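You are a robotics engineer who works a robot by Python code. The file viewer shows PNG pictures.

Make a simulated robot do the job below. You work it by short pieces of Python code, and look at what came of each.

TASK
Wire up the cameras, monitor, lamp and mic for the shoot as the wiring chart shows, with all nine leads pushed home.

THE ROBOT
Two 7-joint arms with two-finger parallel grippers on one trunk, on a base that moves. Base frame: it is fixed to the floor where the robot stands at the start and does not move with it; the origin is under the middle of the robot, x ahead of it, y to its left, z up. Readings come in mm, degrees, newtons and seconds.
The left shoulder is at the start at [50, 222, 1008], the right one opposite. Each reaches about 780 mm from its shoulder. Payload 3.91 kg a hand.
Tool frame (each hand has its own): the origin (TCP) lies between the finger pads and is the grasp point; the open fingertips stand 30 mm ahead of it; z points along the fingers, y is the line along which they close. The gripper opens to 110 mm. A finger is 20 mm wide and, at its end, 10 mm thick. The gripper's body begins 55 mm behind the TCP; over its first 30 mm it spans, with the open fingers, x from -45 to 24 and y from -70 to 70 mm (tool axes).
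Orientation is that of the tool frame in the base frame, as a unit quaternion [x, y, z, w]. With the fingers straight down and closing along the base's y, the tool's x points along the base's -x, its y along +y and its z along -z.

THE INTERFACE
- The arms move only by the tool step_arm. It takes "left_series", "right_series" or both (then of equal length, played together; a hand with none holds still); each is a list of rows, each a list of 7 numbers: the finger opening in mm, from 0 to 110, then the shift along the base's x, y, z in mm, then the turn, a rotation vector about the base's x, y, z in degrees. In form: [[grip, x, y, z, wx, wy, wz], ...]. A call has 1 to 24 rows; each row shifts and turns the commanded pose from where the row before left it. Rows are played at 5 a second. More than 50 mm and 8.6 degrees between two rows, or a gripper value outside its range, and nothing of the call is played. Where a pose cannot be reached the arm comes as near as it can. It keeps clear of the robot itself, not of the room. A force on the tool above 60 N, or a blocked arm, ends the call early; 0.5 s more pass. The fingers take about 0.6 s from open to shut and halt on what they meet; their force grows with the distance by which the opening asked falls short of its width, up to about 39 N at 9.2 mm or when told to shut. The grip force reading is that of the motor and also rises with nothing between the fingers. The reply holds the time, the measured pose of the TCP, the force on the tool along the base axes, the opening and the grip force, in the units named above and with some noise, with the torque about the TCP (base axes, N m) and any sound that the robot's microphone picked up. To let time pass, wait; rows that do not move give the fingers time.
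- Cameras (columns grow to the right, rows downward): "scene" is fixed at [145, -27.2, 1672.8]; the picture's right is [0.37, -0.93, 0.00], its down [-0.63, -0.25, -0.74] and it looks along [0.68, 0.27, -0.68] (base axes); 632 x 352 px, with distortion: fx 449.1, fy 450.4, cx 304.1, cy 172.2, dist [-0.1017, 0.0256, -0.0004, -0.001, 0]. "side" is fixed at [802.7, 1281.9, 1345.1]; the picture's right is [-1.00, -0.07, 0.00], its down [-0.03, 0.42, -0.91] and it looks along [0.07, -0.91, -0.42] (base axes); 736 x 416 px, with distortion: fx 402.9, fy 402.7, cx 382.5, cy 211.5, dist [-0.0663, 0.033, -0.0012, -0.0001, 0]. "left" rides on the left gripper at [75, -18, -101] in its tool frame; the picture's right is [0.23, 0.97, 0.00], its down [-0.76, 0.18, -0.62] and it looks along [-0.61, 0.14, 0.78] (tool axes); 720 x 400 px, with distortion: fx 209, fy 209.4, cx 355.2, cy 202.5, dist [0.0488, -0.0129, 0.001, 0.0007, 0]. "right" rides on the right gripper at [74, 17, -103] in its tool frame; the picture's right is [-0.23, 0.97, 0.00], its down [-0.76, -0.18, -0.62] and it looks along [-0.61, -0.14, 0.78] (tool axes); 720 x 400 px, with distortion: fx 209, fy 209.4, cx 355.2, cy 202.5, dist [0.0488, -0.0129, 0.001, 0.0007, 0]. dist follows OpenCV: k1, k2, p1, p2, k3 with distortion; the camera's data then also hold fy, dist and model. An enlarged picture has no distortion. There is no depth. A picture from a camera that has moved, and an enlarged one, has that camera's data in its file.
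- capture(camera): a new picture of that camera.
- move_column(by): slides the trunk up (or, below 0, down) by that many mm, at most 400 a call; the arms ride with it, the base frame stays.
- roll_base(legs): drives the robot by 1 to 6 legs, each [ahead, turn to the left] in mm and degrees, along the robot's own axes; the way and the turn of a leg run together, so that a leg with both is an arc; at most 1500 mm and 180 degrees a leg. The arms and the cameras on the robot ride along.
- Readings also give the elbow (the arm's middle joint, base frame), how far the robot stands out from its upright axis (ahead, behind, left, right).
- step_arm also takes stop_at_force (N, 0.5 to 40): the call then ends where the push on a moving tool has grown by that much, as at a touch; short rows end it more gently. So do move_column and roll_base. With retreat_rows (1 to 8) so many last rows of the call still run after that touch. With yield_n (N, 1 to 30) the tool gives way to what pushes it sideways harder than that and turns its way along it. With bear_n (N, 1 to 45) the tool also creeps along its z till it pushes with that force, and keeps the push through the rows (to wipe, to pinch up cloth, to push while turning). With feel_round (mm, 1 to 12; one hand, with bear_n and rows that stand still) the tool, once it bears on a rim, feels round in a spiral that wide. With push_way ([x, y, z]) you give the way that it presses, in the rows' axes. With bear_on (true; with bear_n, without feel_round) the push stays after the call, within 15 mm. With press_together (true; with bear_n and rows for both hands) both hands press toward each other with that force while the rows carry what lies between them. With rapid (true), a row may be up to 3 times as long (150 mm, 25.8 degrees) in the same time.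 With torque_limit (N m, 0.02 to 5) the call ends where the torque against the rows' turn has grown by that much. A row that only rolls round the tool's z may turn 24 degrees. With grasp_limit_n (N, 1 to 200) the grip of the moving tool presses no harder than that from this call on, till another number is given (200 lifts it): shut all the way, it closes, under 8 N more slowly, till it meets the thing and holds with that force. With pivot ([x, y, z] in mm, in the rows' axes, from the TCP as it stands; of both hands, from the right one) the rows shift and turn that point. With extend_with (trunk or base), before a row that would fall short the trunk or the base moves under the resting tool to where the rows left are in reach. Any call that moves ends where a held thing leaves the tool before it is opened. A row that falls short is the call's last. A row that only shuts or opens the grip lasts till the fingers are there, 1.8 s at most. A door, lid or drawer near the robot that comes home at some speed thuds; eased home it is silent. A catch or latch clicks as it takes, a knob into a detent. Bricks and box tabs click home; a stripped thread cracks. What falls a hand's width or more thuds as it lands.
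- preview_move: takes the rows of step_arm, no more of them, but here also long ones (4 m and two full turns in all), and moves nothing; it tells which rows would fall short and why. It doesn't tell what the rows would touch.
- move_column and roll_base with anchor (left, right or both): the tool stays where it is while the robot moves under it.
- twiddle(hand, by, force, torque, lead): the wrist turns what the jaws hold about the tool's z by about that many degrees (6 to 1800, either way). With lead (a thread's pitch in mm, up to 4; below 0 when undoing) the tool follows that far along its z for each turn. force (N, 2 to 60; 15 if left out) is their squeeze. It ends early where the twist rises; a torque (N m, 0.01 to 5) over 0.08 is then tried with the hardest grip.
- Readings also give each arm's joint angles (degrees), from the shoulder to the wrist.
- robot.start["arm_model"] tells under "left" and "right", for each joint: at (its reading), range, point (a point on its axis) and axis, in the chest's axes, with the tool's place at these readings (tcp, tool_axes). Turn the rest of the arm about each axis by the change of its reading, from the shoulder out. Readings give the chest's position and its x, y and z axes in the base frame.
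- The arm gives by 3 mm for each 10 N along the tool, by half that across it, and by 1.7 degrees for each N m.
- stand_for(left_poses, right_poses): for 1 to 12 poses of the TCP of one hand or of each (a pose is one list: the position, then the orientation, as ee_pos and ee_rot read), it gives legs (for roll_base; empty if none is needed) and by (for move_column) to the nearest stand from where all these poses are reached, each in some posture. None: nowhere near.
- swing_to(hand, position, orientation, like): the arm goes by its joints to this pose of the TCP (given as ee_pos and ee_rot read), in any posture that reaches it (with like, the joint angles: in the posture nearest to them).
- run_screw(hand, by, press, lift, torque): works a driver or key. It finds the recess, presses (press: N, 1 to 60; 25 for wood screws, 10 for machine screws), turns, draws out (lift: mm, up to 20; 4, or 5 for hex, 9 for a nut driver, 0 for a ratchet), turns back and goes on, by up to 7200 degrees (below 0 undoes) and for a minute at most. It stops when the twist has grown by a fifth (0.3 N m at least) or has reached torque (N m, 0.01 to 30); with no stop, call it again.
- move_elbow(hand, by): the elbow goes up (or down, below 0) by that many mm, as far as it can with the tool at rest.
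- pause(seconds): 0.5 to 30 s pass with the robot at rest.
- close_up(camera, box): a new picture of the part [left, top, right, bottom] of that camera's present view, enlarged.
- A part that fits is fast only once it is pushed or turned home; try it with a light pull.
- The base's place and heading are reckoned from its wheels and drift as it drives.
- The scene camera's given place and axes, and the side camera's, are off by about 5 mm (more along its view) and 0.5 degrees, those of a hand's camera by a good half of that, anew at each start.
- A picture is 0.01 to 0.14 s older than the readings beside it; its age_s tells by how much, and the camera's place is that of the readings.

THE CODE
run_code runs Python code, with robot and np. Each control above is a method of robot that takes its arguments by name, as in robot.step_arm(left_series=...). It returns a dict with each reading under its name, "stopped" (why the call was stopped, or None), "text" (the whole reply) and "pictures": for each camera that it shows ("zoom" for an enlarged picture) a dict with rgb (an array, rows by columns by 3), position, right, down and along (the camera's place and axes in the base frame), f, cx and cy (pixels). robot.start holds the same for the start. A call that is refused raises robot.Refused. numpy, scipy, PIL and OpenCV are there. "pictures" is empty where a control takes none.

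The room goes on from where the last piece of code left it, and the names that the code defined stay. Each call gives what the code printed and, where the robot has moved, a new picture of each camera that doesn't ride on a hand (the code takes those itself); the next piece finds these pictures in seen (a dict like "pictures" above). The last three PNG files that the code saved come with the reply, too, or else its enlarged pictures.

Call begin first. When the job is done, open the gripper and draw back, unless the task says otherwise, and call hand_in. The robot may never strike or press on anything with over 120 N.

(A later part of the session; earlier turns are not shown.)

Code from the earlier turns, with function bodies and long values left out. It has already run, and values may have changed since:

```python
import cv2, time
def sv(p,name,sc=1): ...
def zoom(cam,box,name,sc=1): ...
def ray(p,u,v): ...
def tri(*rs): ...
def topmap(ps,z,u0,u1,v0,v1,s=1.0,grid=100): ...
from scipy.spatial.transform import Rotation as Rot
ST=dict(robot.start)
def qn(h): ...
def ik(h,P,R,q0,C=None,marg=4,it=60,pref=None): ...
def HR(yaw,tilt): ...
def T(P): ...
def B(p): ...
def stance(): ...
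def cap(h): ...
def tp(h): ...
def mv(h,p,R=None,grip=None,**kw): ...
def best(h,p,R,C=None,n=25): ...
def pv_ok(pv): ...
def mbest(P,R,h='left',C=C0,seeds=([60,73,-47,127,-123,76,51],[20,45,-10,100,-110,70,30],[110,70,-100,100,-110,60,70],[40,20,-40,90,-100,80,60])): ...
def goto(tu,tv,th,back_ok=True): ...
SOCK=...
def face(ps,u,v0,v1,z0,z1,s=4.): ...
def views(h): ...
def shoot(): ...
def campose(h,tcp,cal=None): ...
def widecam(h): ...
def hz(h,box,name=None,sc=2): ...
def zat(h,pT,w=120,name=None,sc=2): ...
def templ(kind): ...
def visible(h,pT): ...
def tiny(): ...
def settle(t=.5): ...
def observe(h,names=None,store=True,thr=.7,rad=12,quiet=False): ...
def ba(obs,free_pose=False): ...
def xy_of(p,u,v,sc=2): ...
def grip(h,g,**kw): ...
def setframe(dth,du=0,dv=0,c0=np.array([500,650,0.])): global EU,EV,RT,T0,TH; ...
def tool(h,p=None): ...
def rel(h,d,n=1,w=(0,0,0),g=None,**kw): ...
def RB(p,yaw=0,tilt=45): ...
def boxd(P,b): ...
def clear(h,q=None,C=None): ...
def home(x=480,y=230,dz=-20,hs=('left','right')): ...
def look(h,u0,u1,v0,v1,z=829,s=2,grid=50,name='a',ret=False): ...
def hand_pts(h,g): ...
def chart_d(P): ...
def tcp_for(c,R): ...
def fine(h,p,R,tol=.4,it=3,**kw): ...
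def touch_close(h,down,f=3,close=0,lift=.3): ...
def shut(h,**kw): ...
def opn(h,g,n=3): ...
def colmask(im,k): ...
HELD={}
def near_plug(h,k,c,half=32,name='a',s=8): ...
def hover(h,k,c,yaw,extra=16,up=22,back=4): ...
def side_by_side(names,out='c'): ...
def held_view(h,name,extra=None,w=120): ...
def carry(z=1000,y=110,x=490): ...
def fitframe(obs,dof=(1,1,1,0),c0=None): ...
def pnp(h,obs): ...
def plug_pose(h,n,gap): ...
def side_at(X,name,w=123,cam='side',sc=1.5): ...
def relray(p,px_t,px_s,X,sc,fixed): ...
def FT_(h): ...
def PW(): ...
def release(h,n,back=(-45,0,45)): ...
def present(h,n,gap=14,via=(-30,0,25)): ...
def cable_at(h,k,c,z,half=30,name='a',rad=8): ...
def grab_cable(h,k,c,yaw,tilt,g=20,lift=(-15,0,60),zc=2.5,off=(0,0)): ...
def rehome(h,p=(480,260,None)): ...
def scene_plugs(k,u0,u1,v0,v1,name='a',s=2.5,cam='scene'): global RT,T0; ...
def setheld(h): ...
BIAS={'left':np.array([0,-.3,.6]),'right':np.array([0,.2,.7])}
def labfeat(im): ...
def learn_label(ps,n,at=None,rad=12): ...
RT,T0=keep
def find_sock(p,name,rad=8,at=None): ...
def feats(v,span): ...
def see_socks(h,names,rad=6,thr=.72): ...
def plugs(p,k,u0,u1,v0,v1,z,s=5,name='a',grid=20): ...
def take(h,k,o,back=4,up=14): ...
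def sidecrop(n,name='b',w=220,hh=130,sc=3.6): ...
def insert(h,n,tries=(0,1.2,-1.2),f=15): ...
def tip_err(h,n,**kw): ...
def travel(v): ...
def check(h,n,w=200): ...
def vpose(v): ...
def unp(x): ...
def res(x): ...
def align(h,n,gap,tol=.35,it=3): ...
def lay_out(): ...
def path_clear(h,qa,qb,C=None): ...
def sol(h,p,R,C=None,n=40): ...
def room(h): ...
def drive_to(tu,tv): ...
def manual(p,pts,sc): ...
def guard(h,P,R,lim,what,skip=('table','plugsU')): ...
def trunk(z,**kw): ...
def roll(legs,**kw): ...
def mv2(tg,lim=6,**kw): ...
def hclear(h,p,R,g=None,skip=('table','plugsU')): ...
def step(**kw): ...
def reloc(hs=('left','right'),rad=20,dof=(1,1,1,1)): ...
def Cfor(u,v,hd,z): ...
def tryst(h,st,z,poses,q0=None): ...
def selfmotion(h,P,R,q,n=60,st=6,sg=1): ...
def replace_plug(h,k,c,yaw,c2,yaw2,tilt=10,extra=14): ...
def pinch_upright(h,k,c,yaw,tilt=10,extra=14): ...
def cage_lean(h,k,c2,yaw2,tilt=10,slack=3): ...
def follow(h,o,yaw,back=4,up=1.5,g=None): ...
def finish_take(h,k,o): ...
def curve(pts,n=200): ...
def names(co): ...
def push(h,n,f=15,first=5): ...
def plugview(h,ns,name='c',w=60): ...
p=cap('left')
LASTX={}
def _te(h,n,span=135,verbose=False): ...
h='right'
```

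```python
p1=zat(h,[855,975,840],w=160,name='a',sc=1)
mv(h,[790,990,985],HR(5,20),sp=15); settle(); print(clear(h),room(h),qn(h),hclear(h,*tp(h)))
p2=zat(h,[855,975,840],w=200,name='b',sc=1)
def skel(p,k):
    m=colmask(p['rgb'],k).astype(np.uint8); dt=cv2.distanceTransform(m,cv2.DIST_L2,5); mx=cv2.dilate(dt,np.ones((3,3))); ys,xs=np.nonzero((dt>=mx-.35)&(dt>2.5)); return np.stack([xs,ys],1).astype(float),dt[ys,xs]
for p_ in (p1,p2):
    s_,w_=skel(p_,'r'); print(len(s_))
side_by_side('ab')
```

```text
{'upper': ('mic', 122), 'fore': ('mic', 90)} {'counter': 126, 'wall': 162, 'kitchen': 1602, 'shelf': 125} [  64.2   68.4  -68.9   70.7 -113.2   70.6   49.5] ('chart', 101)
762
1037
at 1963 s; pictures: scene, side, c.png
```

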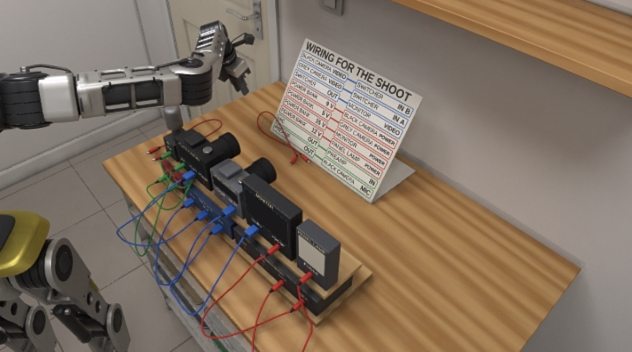

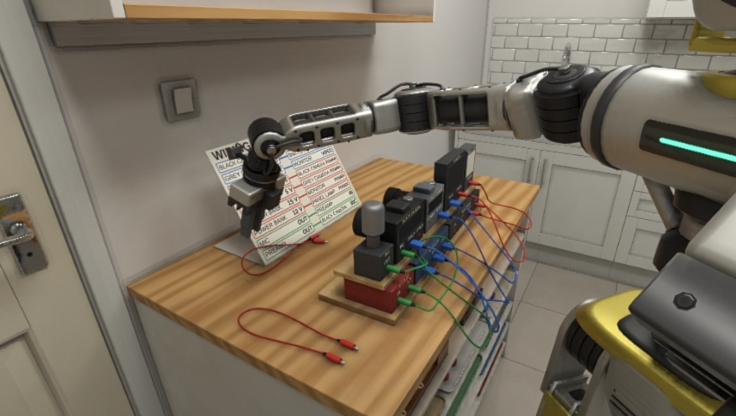

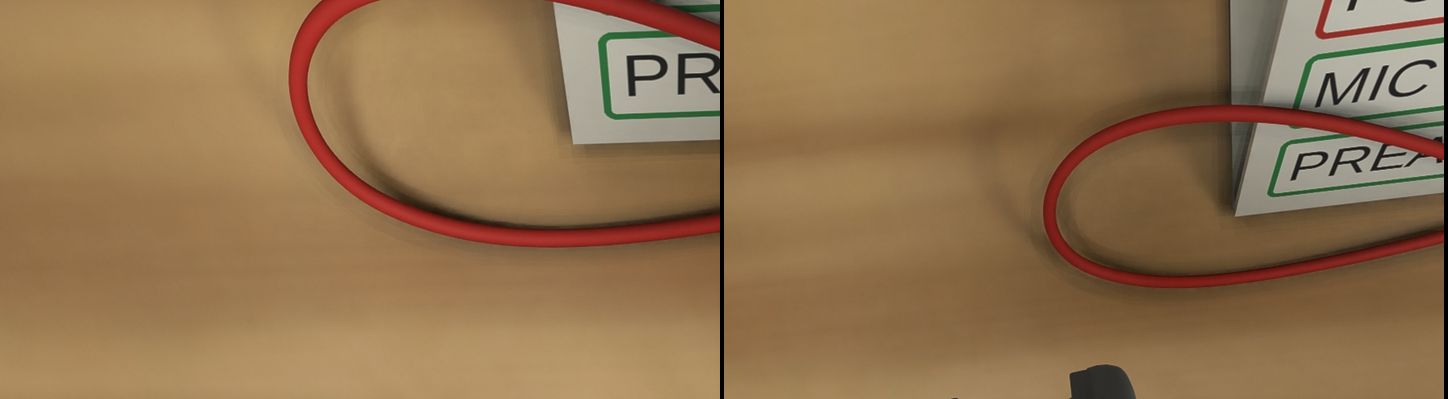

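```python
c1=curve([(540,238),(450,226),(380,200),(330,160),(303,112),(298,70),(310,28),(335,3)],12)
c2=curve([(719,237),(580,266),(450,282),(385,274),(343,250),(325,210),(340,165),(395,128),(490,114),(600,123)],300)
r2=[ray(p2,*q) for q in c2]
for q in c1:
    r0=ray(p1,*q); cand=[]
    for r1 in r2:
        X,e=tri(r0,r1); X=T(X)
        if 815<X[2]<900: cand.append((e[0],X.round()))
    print(q.round(),min(cand,key=lambda a:a[0]))
print(T(p1['position']),T(p2['position']))
```

```text
[540. 238.] (np.float64(0.2), array([826., 936., 840.]))
[504. 235.] (np.float64(0.0), array([827., 942., 858.]))
[467. 230.] (np.float64(0.0), array([829., 956., 826.]))
[431. 221.] (np.float64(0.0), array([831., 964., 829.]))
[396. 208.] (np.float64(0.1), array([834., 972., 834.]))
[364. 190.] (np.float64(0.1), array([838., 978., 837.]))
[335. 166.] (np.float64(0.1), array([843., 983., 841.]))
[313. 136.] (np.float64(0.1), array([848., 986., 846.]))
[300. 102.] (np.float64(0.2), array([854., 986., 849.]))
[298.  65.] (np.float64(0.1), array([860., 984., 853.]))
[309.  29.] (np.float64(0.1), array([865., 979., 855.]))
[335.   3.] (np.float64(0.0), array([868., 973., 856.]))
[ 819.   907.4 1130. ] [ 826.4  979.6 1104. ]
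at 1963 s; pictures: none, as the robot has not moved
```

```python
R=HR(0,15); tgt=np.array([849,985,846.])-R@np.array([0,0,22.])
mv(h,tgt+[-8,0,60],R,26,sp=12,stop_at_force=6); settle(); print(clear(h),hclear(h,*tp(h)),qn(h))
q1,e,er,pts=ik(h,B(tgt),RT@R,qn(h)); print(e,clear(h,q1),hclear(h,tgt,R))
fine(h,tgt+[-6,0,35],R,tol=1,it=2,stop_at_force=6); print(clear(h)); look(h,810,890,940,1030,z=847,s=6,grid=10,name='a')
```

```text
{'upper': ('mic', 66), 'fore': ('mic', 60)} ('chart', 45) [  67.6   53.9  -73.4   37.4 -105.2   65.8   35.1]
3.4934433045672946 {'upper': ('mic', 32), 'fore': ('mic', 23)} ('chart', 28)
{'upper': ('mic', 50), 'fore': ('mic', 43)}
at 1970 s; pictures: scene, side, a.png
```

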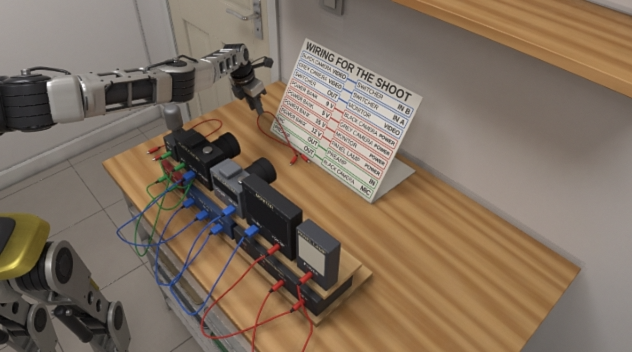

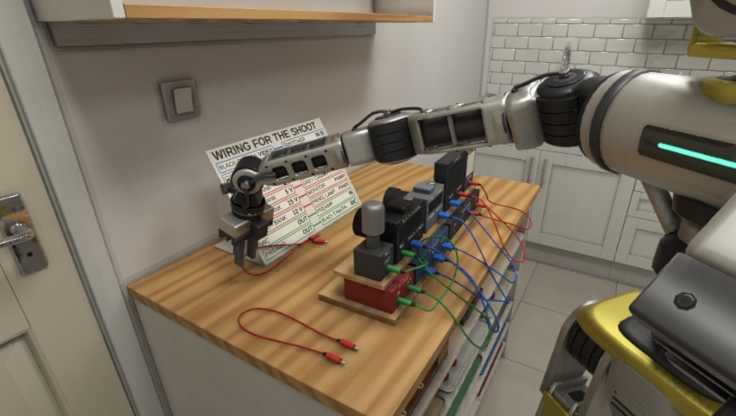

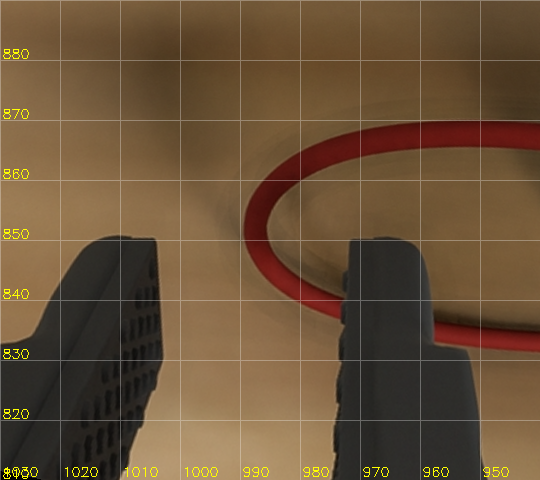

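```python
roll([[35,0]],anchor='right'); settle(); print(stance(),qn(h),clear(h))
p=look(h,810,890,940,1030,z=847,s=6,grid=10,name='a')
im=topmap([p],847,810,890,940,1030,6,0); m=colmask(im,'r'); ys,xs=np.nonzero(m); i=xs<xs.min()+8; ap=np.array([890-ys[i].mean()/6,1030-xs.min()/6-2]); print('apex',ap)
R=HR(0,18); tgt=np.array([ap[0]-1,ap[1]-1.5,846.])-R@np.array([0,0,22.])
fine(h,tgt+[-3,0,18],R,tol=1,it=1,stop_at_force=5); print(clear(h),qn(h))
fine(h,tgt,R,tol=1,it=2,stop_at_force=5); print(clear(h),qn(h),FT_(h))
look(h,810,890,940,1030,z=847,s=6,grid=10,name='b')
```

```text
(np.float64(66.1), np.float64(987.5), np.float64(50.2)) [  60.6   61.6  -73.9   50.5 -105.1   62.1   41.8] {'upper': ('mic', 68), 'fore': ('mic', 54)}
apex [851.69884726 987.16666667]
{'upper': ('mic', 61), 'fore': ('mic', 43)} [  58.3   61.   -74.6   50.8 -107.1   57.1   44.4]
{'upper': ('mic', 47), 'fore': ('mic', 32)} [  57.    58.2  -74.4   45.7 -106.3   54.9   42.1] [-0.1  0.2 -0.6]
at 1977 s; pictures: scene, side, a.png, b.png
```

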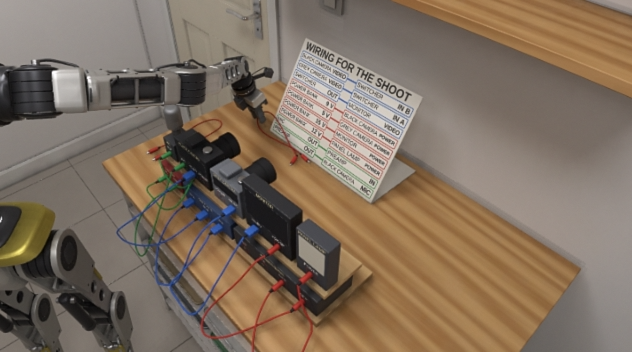

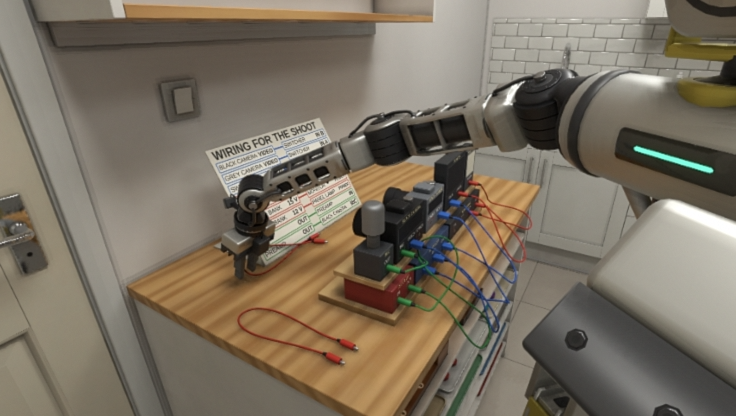

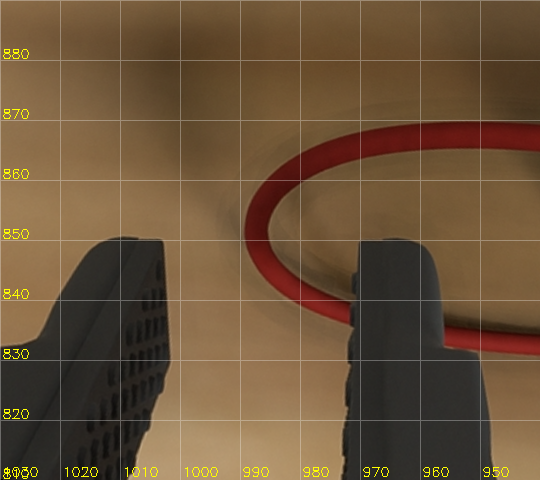

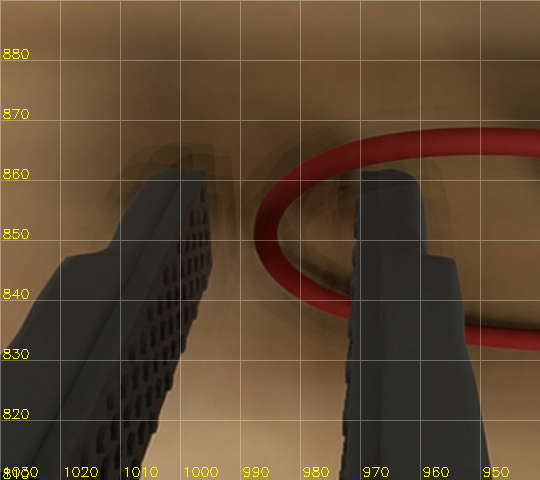

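```python
rel(h,[0,2,-4],2,stop_at_force=4); shut(h)
rel(h,[-40,5,30],6,stop_at_force=5); settle(); print('gap',ST[h+'_finger_gap'],FT_(h))
mv(h,[780,950,1010],HR(10,28),sp=10,stop_at_force=5); settle(1); print(clear(h),room(h))
zoom('side',[180,130,400,330],'b',1); zoom('scene',[200,60,350,220],'c',1)
```

```text
gap 2.9 gripF 39.0 F [0.1, -0.2, 0.1]
gap 2.9 [-0.5  0.5 -0.3]
{'upper': ('mon', 148), 'fore': ('mic', 110)} {'counter': 151, 'wall': 185, 'kitchen': 1547, 'shelf': 121}
at 1988 s; pictures: scene, side, b.png, c.png
```

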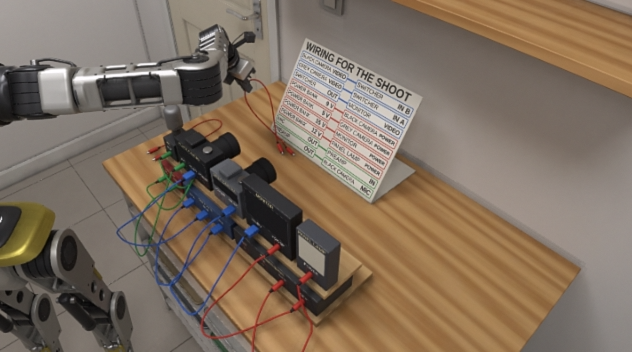

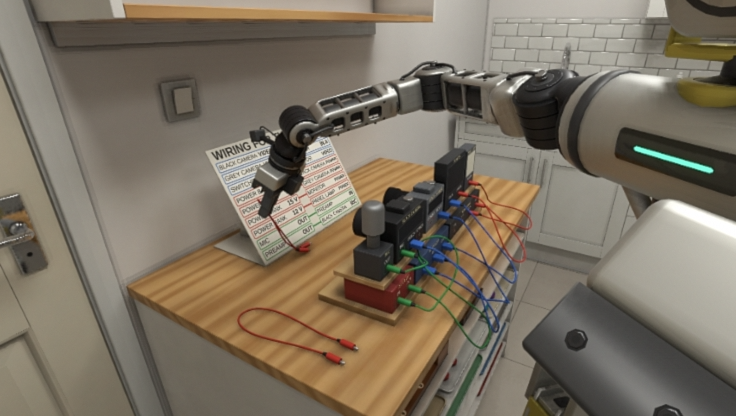

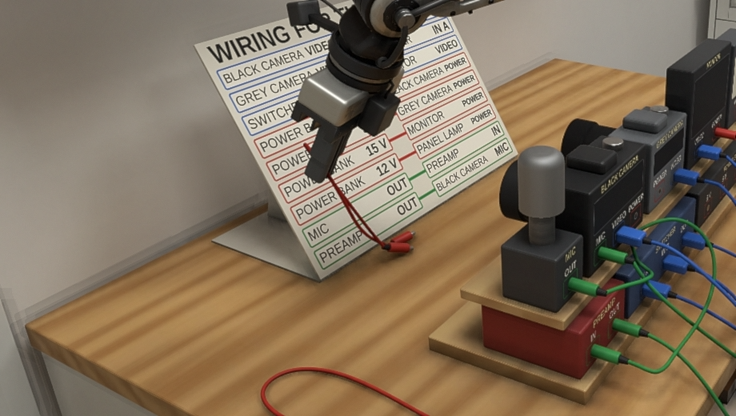

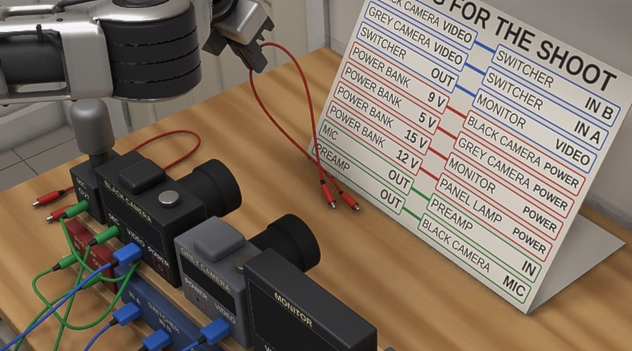

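```python
mv(h,[750,900,1090],HR(20,40),sp=10); mv(h,[730,920,1170],HR(28,45),sp=10); settle(1); print(room(h),qn(h))
mv(h,[700,1100,1190],HR(45,45),sp=14); print(room(h),qn(h))
p,R=RB([480,-230,1200],0,45); mv(h,p,R,sp=14); settle(1); print(qn(h),tp(h)[0])
roll([[0,5],[-250,0],[0,25],[-550,0],[0,-80]]); print(stance())
u_,v_,hd_=stance(); goto(20,v_+0,0); settle(2); print(tp('right')[0],tp('left')[0],ST['right_finger_gap'])
```

```text
{'counter': 316, 'wall': 258, 'kitchen': 1481, 'shelf': 36} [  67.4  113.3  -61.6  115.1 -102.2   53.3   33.5]
{'counter': 334, 'wall': 281, 'kitchen': 1577, 'shelf': 36} [  68.    81.3  -48.9  110.7 -111.    71.5   33.9]
[  79.1   57.2  -55.6  124.  -121.1   92.4   57.5] [ 551.68406991 1208.53095814 1199.1       ]
(np.float64(-165.0), np.float64(252.7), np.float64(-1.8))
stance [ 1.750e+01  2.527e+02 -2.000e-01]
[ 498.21212649   19.97112319 1197.9       ] [ 467.53221315  478.58148386 1222.        ] 2.8
at 2017 s; pictures: scene, side
```

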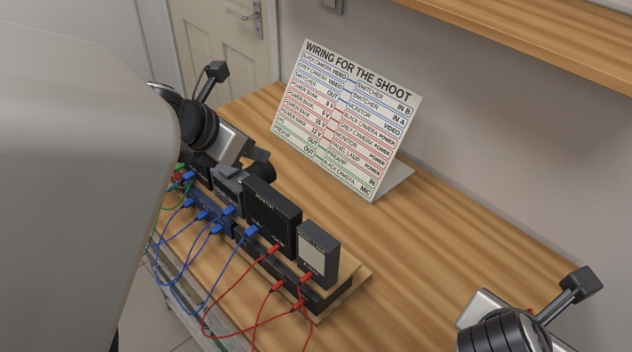

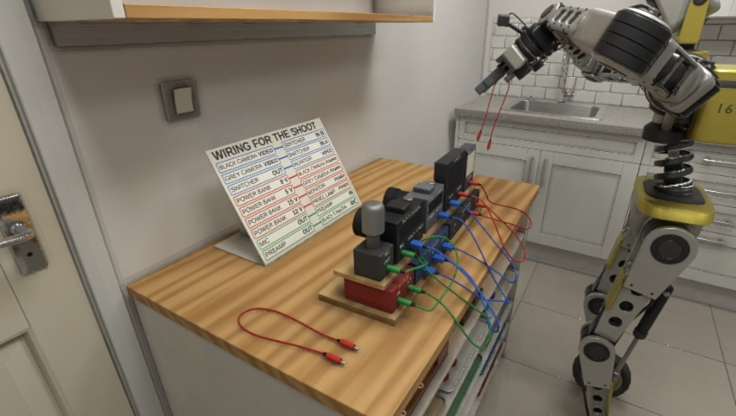

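```python
mv('left',[380,490,1250],HR(0,45),sp=25)
trunk(1110,anchor='right')
mv(h,[700,160,1165],HR(50,45),sp=12); settle(8); print(qn(h),room(h))
mv('left',[400,380,1100],HR(-25,45),grip=60,sp=20); settle()
p=look('left',340,740,0,440,z=838,s=2,grid=50,name='b')
zoom('scene',[330,100,632,352],'a',1)
```

```text
[101.2   8.6 -54.3  28.6 -95.5  78.1 -30.2] {'counter': 274, 'wall': 276, 'kitchen': 838, 'shelf': 51}
at 2042 s; pictures: scene, side, b.png, a.png
```

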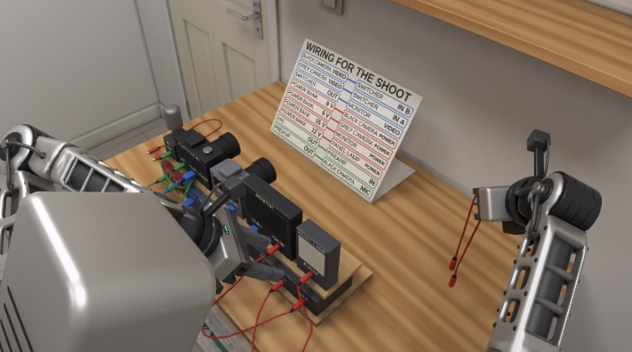

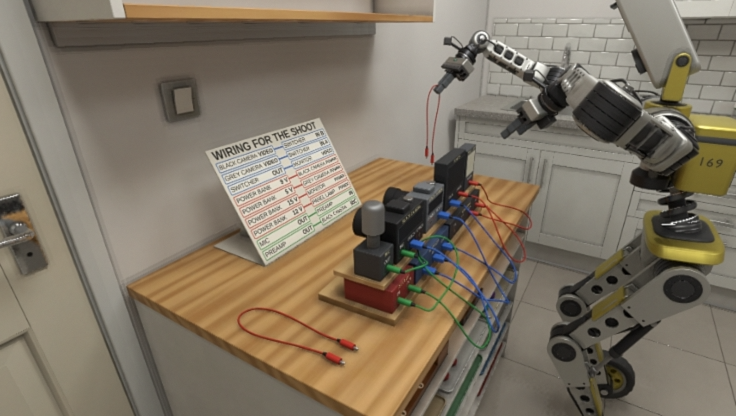

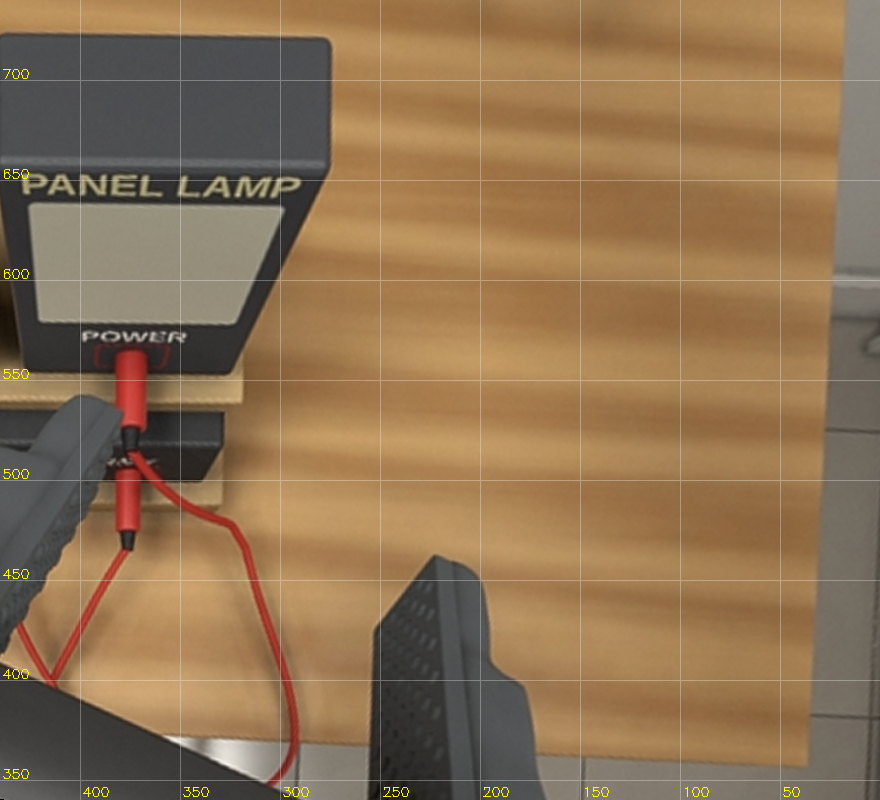

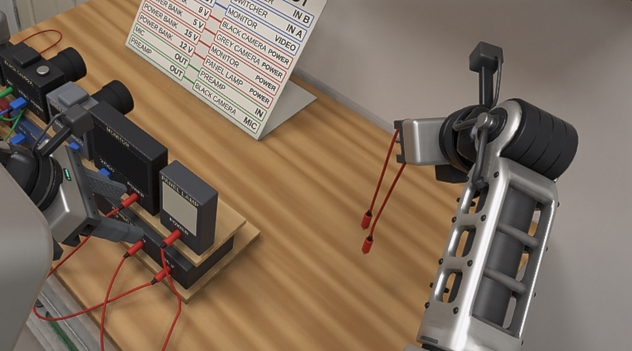

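```python
setframe(0,12,-21); print(stance(),tp(h)[0])
mv(h,[680,178,1090],HR(58,45),sp=10)
mv(h,[475,172,900],HR(88,45),sp=12); mv(h,[425,172,860],sp=10); mv(h,[385,172,856],sp=10); settle(2); print(clear(h),qn(h))
mv('left',[430,360,1090],HR(-40,45),grip=60,sp=20); settle()
p=look('left',340,740,20,380,s=2,grid=50,name='a'); pl=plugs(p,'r',450,720,60,300,829,s=4,name=None)
```

```text
(np.float64(6.1), np.float64(273.7), np.float64(-0.2)) [ 686.3243158   180.81886787 1164.7       ]
{'upper': ('table', 223), 'fore': ('table', 115)} [ 40.5  53.3 -54.1 115.8 -88.8  59.9 -42.6]
plug [608.1 276.4] yaw 31.7 L 30.6 W 13.2
plug [602.8 112.5] yaw -36.9 L 31.8 W 12.0
at 2060 s; pictures: scene, side, a.png
```

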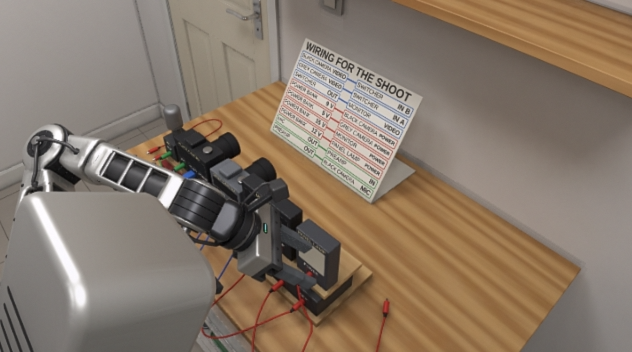

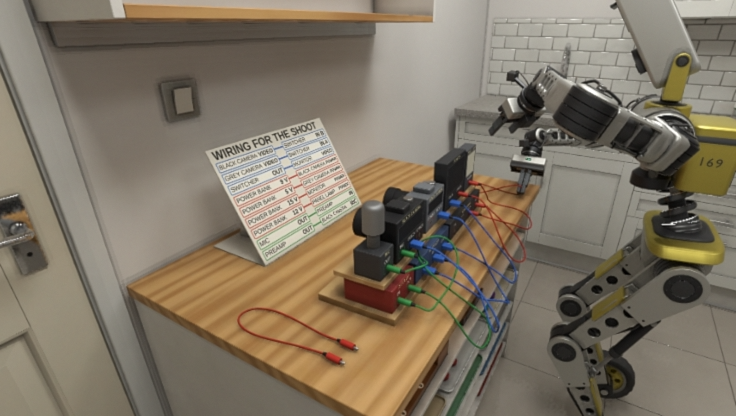

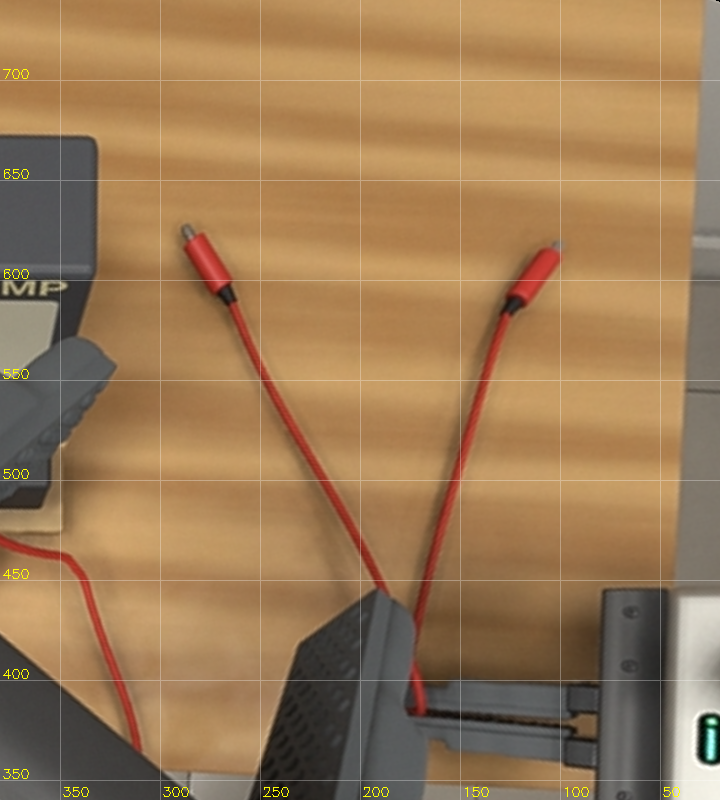

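```python
opn(h,6); settle(1); p=look('left',340,740,20,380,s=2,grid=50,name=None); pl=plugs(p,'r',450,720,40,330,829,s=4,name=None)
opn(h,22); settle(1); p=look('left',340,740,20,380,s=2,grid=50,name='a'); pl=plugs(p,'r',450,720,40,330,829,s=4,name=None)
```

```text
plug [615.3 273.3] yaw 34.3 L 30.7 W 13.1
plug [603.9 114.7] yaw -34.7 L 32.1 W 12.1
plug [622.1 142.5] yaw -34.4 L 32.0 W 12.5
plug [619.5 267.1] yaw 34.8 L 30.6 W 13.4
at 2064 s; pictures: scene, side, a.png
```

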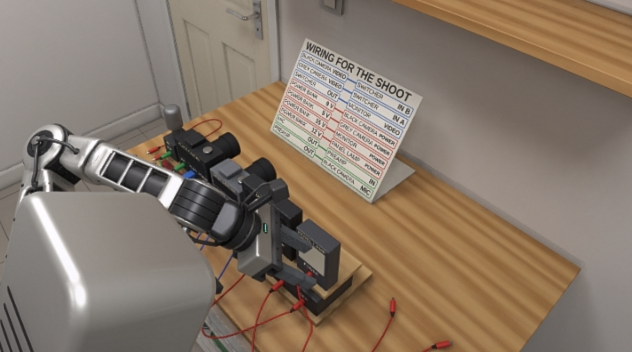

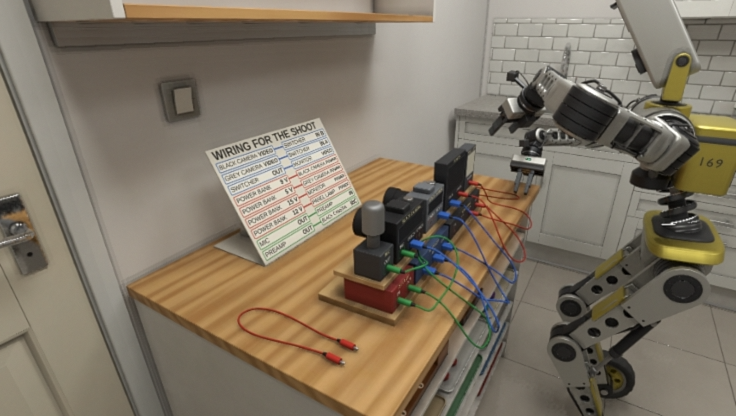

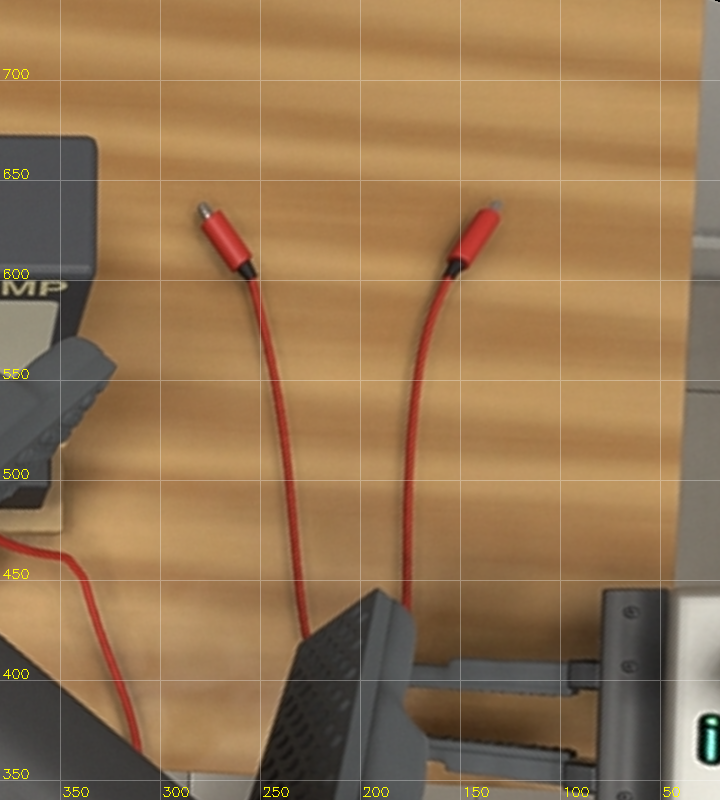

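```python
rel(h,[0,-30,50],4)
mv('left',[380,540,1100],HR(-10,45),sp=25)
mv(h,[480,120,1000],HR(20,45),sp=20); mv(h,[560,160,960],HR(-25,45),sp=20); settle()
p=look(h,500,720,40,330,s=2,grid=50,name='b'); pl=plugs(p,'r',520,720,60,330,829,s=4,name=None)
o_=min(pl,key=lambda o:o['c'][1])
o=hover(h,'r',o_['c'],o_['yaw'],extra=14); print(o['c'],o['yaw'],o['L'],o['W'],qn(h))
```

```text
plug [622.6 145.1] yaw -34.0 L 30.2 W 12.0
plug [623.  270.3] yaw 35.2 L 30.4 W 11.9
clear ('mon', 75)
{'upper': ('table', 155), 'fore': ('mon', 75)}
plug [621.8 143.9] yaw -34.1 L 28.9 W 11.8
[621.7770789  143.93054755] -34.126187122740724 28.899449209200363 11.754532422940024 [  75.6   15.4  -88.1   76.2 -147.9   89.7   97.3]
at 2074 s; pictures: scene, side, b.png, a.png
```

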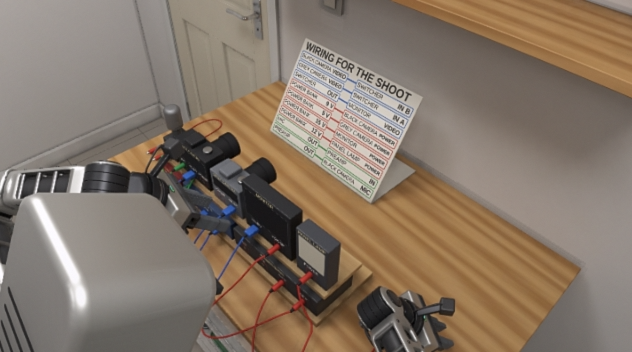

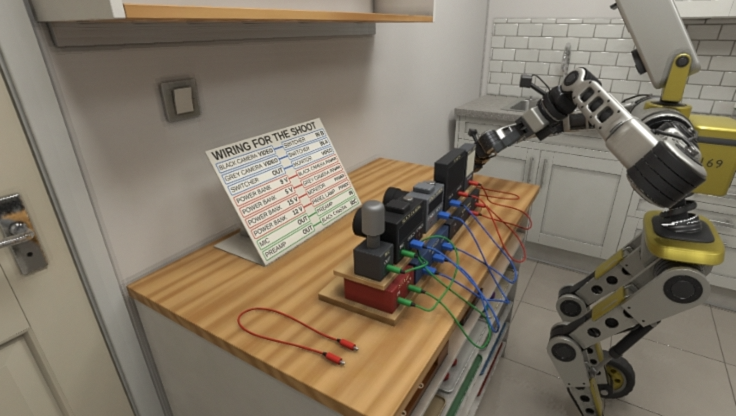

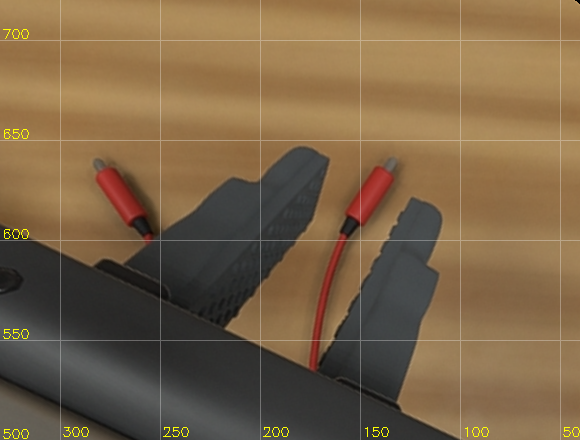

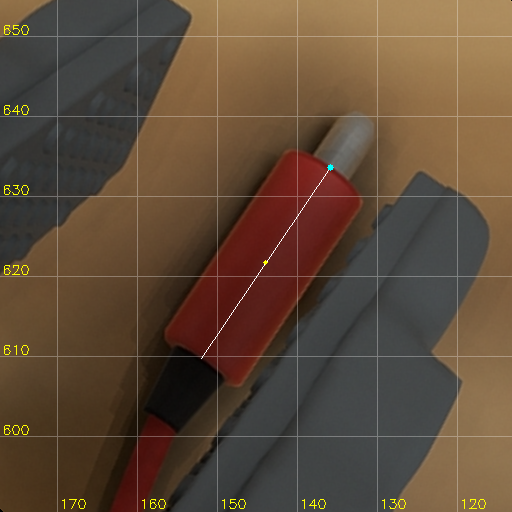

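```python
take(h,'r',o,back=5); rel(h,[-8,0,30],3); held_view(h,'a')
mv(h,[545,90,940],HR(-10,45),sp=12); mv(h,[490,10,1010],HR(5,45),sp=12); settle(1)
mv('left',[400,380,1090],HR(-10,45),grip=28,sp=20); mv('left',[470,250,1020],HR(-5,45),sp=20); settle(1)
p=look('left',340,700,20,360,s=2,grid=50,name='b'); pl=plugs(p,'r',500,700,60,330,829,s=4,name=None)
```

```text
touch corner [617.4 147.  825.3] F [-0.5, -0.5, -0.5]
gap 9.9 gripF 38.9 F [-0.8, -0.8, 3.4]
plug [622.5 145.7] yaw -38.5 L 29.1 W 9.7
in hand: centre [-0.4 -1.1 30.6] corner z 824.4
in-hand height fix 0.0
plug [673.3 190.4] yaw 34.9 L 30.9 W 13.7
at 2094 s; pictures: scene, side, a.png, b.png
```

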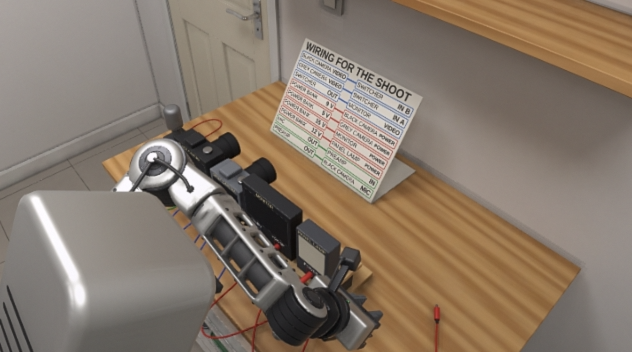

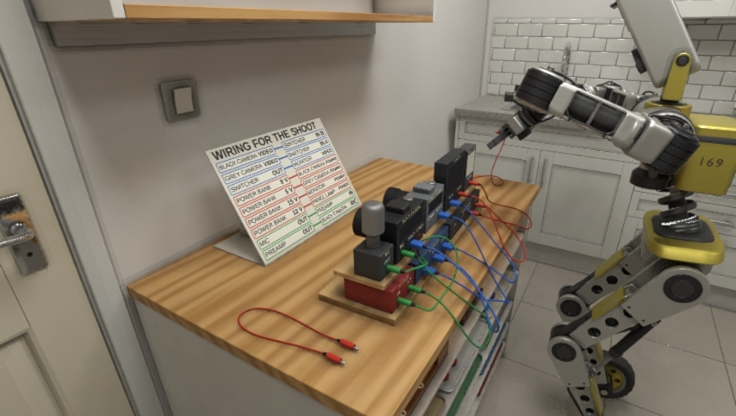

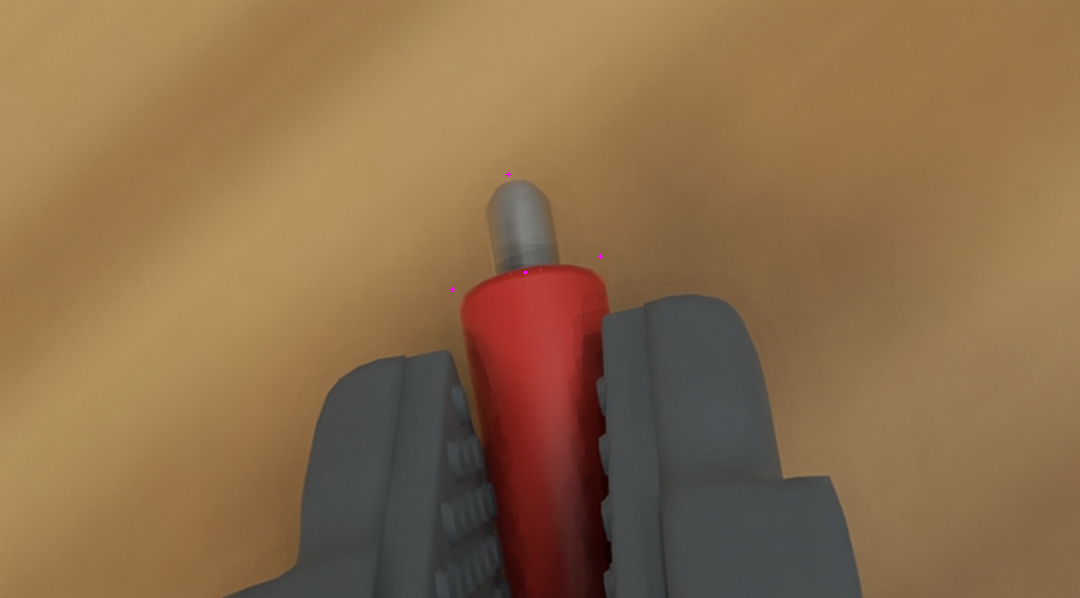

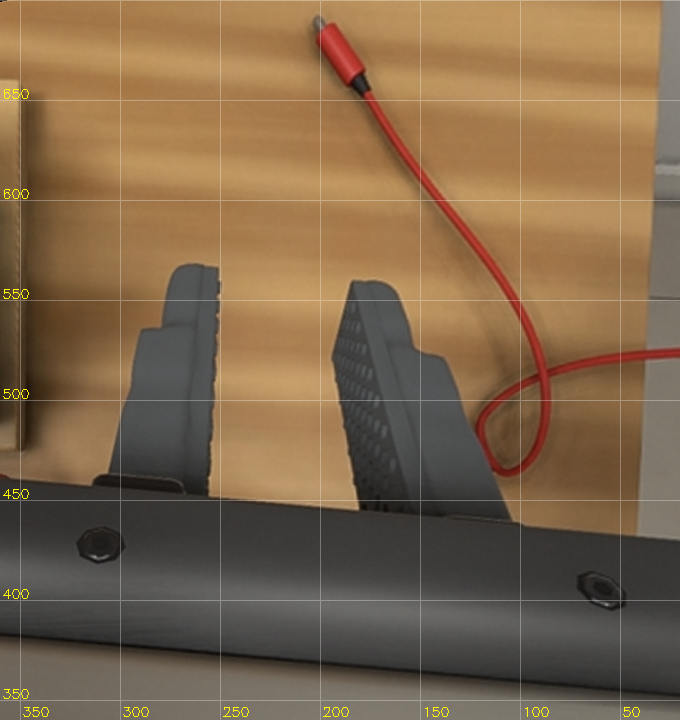

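```python
mv('left',[440,370,1090],HR(-35,45),sp=20)
mv(h,[380,130,1040],HR(5,45),sp=10); settle(1)
p=look('left',340,720,20,360,s=2,grid=50,name='b'); pl=plugs(p,'r',480,720,60,330,829,s=4,name=None)
```

```text
Traceback (most recent call last):
  File "code219", line 2, in <module>
    mv(h,[380,130,1040],HR(5,45),sp=10); settle(1)
    ~~^^^^^^^^^^^^^^^^^^^^^^^^^^^^^^^^^
  File "code15", line 37, in mv
    def mv(h,p,R=None,grip=None,**kw): return mv2({h:(p,R,grip)},**kw)
                                              ~~~^^^^^^^^^^^^^^^^^^^^^
  File "code119", line 31, in mv2
    return _mv2(tg,**kw)
  File "code15", line 28, in mv2
    if not pv_ok(pv): raise RuntimeError('preview: '+pv['text'])
                      ^^^^^^^^^^^^^^^^^^^^^^^^^^^^^^^^^^^^^^^^^^
RuntimeError: preview: right hand would fall short: row 16, 17 (row 16: joint 4 at its end (1 is at the shoulder); short by 7.0 mm and 0.0 degrees; the last pose is in reach with the trunk moved by -50.0 mm; with extend_with the robot looks for a place from which the rows are in reach)
at 2097 s; pictures: scene, side
```

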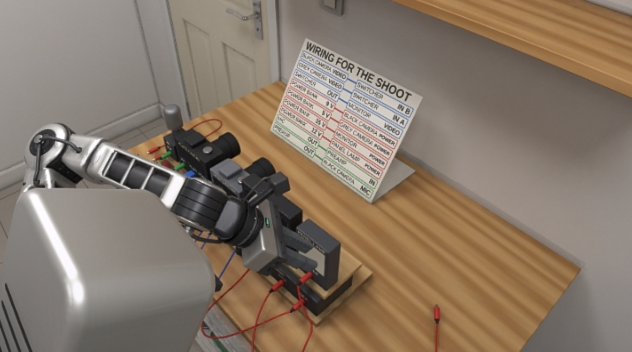

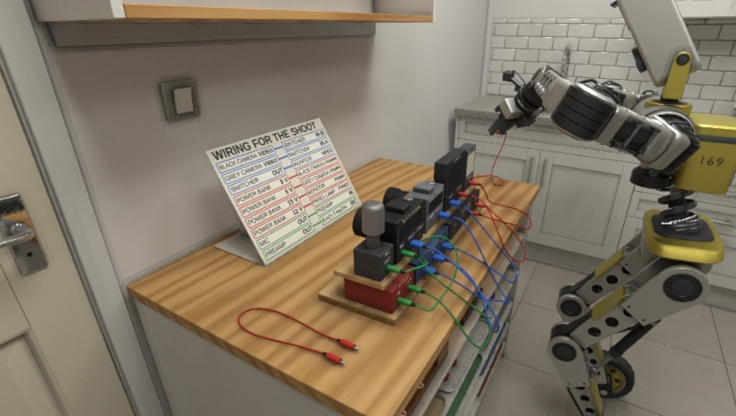

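```python
mv(h,[360,150,980],HR(45,45),sp=10); settle(1)
p=look('left',340,720,20,360,s=2,grid=50,name='b'); pl=plugs(p,'r',480,720,60,330,829,s=4,name=None)
```

```text
Traceback (most recent call last):
  File "code220", line 1, in <module>
    mv(h,[360,150,980],HR(45,45),sp=10); settle(1)
    ~~^^^^^^^^^^^^^^^^^^^^^^^^^^^^^^^^^
  File "code15", line 37, in mv
    def mv(h,p,R=None,grip=None,**kw): return mv2({h:(p,R,grip)},**kw)
                                              ~~~^^^^^^^^^^^^^^^^^^^^^
  File "code119", line 31, in mv2
    return _mv2(tg,**kw)
  File "code15", line 28, in mv2
    if not pv_ok(pv): raise RuntimeError('preview: '+pv['text'])
                      ^^^^^^^^^^^^^^^^^^^^^^^^^^^^^^^^^^^^^^^^^^
RuntimeError: preview: right hand would fall short: row 18, 19 (row 18: joint 4 at its end (1 is at the shoulder); short by 8.0 mm and 1.0 degrees; the last pose is in reach with the trunk moved by -100.0 mm; with extend_with the robot looks for a place from which the rows are in reach)
at 2097 s; pictures: scene, side
```

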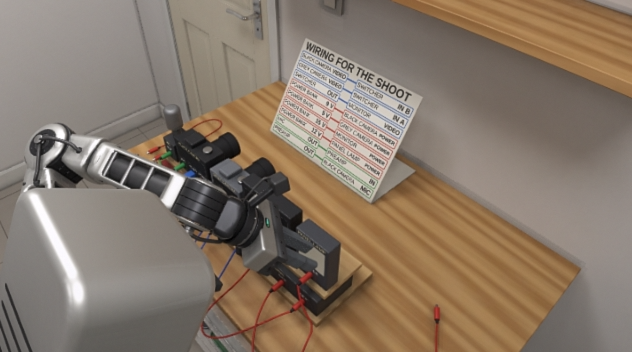

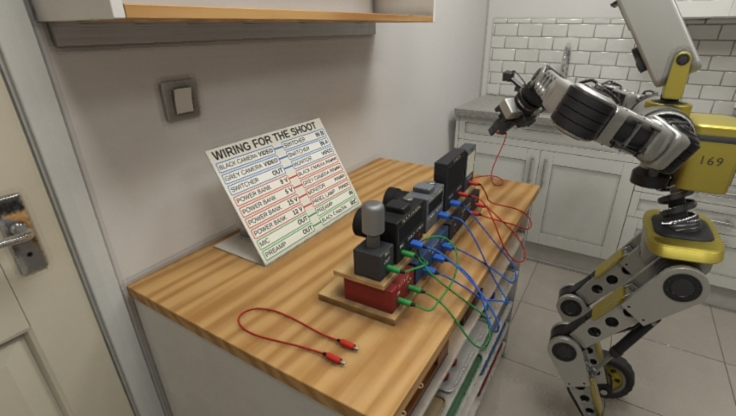

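```python
mv(h,[415,140,1100],HR(15,45),sp=10); settle(1)
p=look('left',340,720,20,360,s=2,grid=50,name='b'); pl=plugs(p,'r',480,720,60,330,829,s=4,name=None)
```

```text
plug [605.8 271.8] yaw 35.2 L 29.8 W 13.4
at 2102 s; pictures: scene, side, b.png
```

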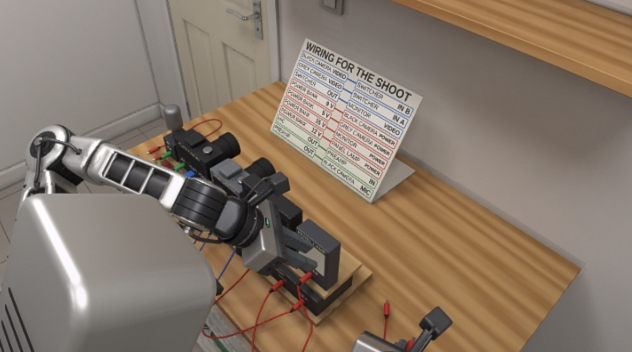

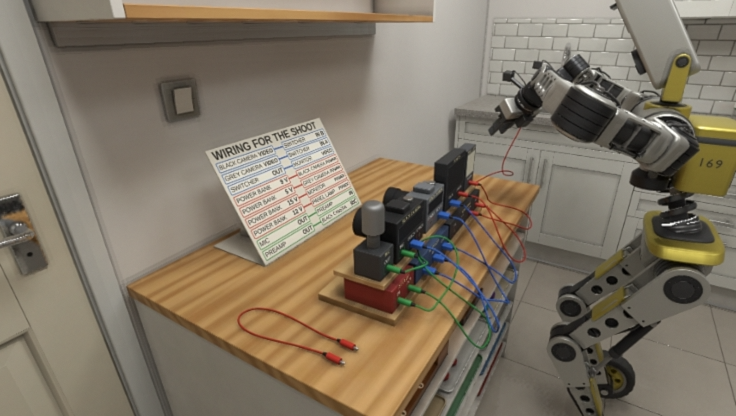

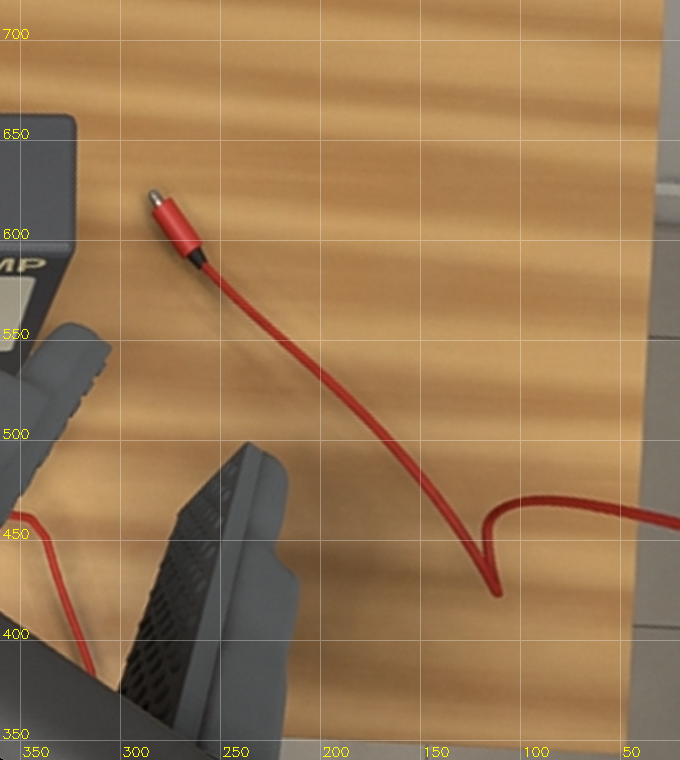

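```python
mv(h,[430,-5,1080],HR(5,45),sp=10); settle(1)
roll([[0,-20]],anchor='both'); settle(1); print(stance())
p=look('left',340,720,20,360,s=2,grid=50,name='b'); pl=plugs(p,'r',480,720,60,330,829,s=4,name=None)
o=pl[0]; R=HR(o['yaw']-5,45); pt=tcp_for([*(o['c']-5*o['d']),824],R)
q1,e,er,pts=ik('left',B(pt),RT@R,qn('left'),pref=True); print(q1.round(),e,clear('left',q1),hclear('left',pt,R),T(pts[5]))
```

```text
(np.float64(9.1), np.float64(273.6), np.float64(-20.5))
plug [596.4 132.8] yaw 41.0 L 30.2 W 14.7
[  84.  -10. -111.   43. -121.   90.  116.] 6.355287432313019e-14 {'upper': ('mon', 86), 'fore': ('mon', 96)} ('board', 185) [472.1  42.  986.2]
at 2113 s; pictures: scene, side, b.png
```

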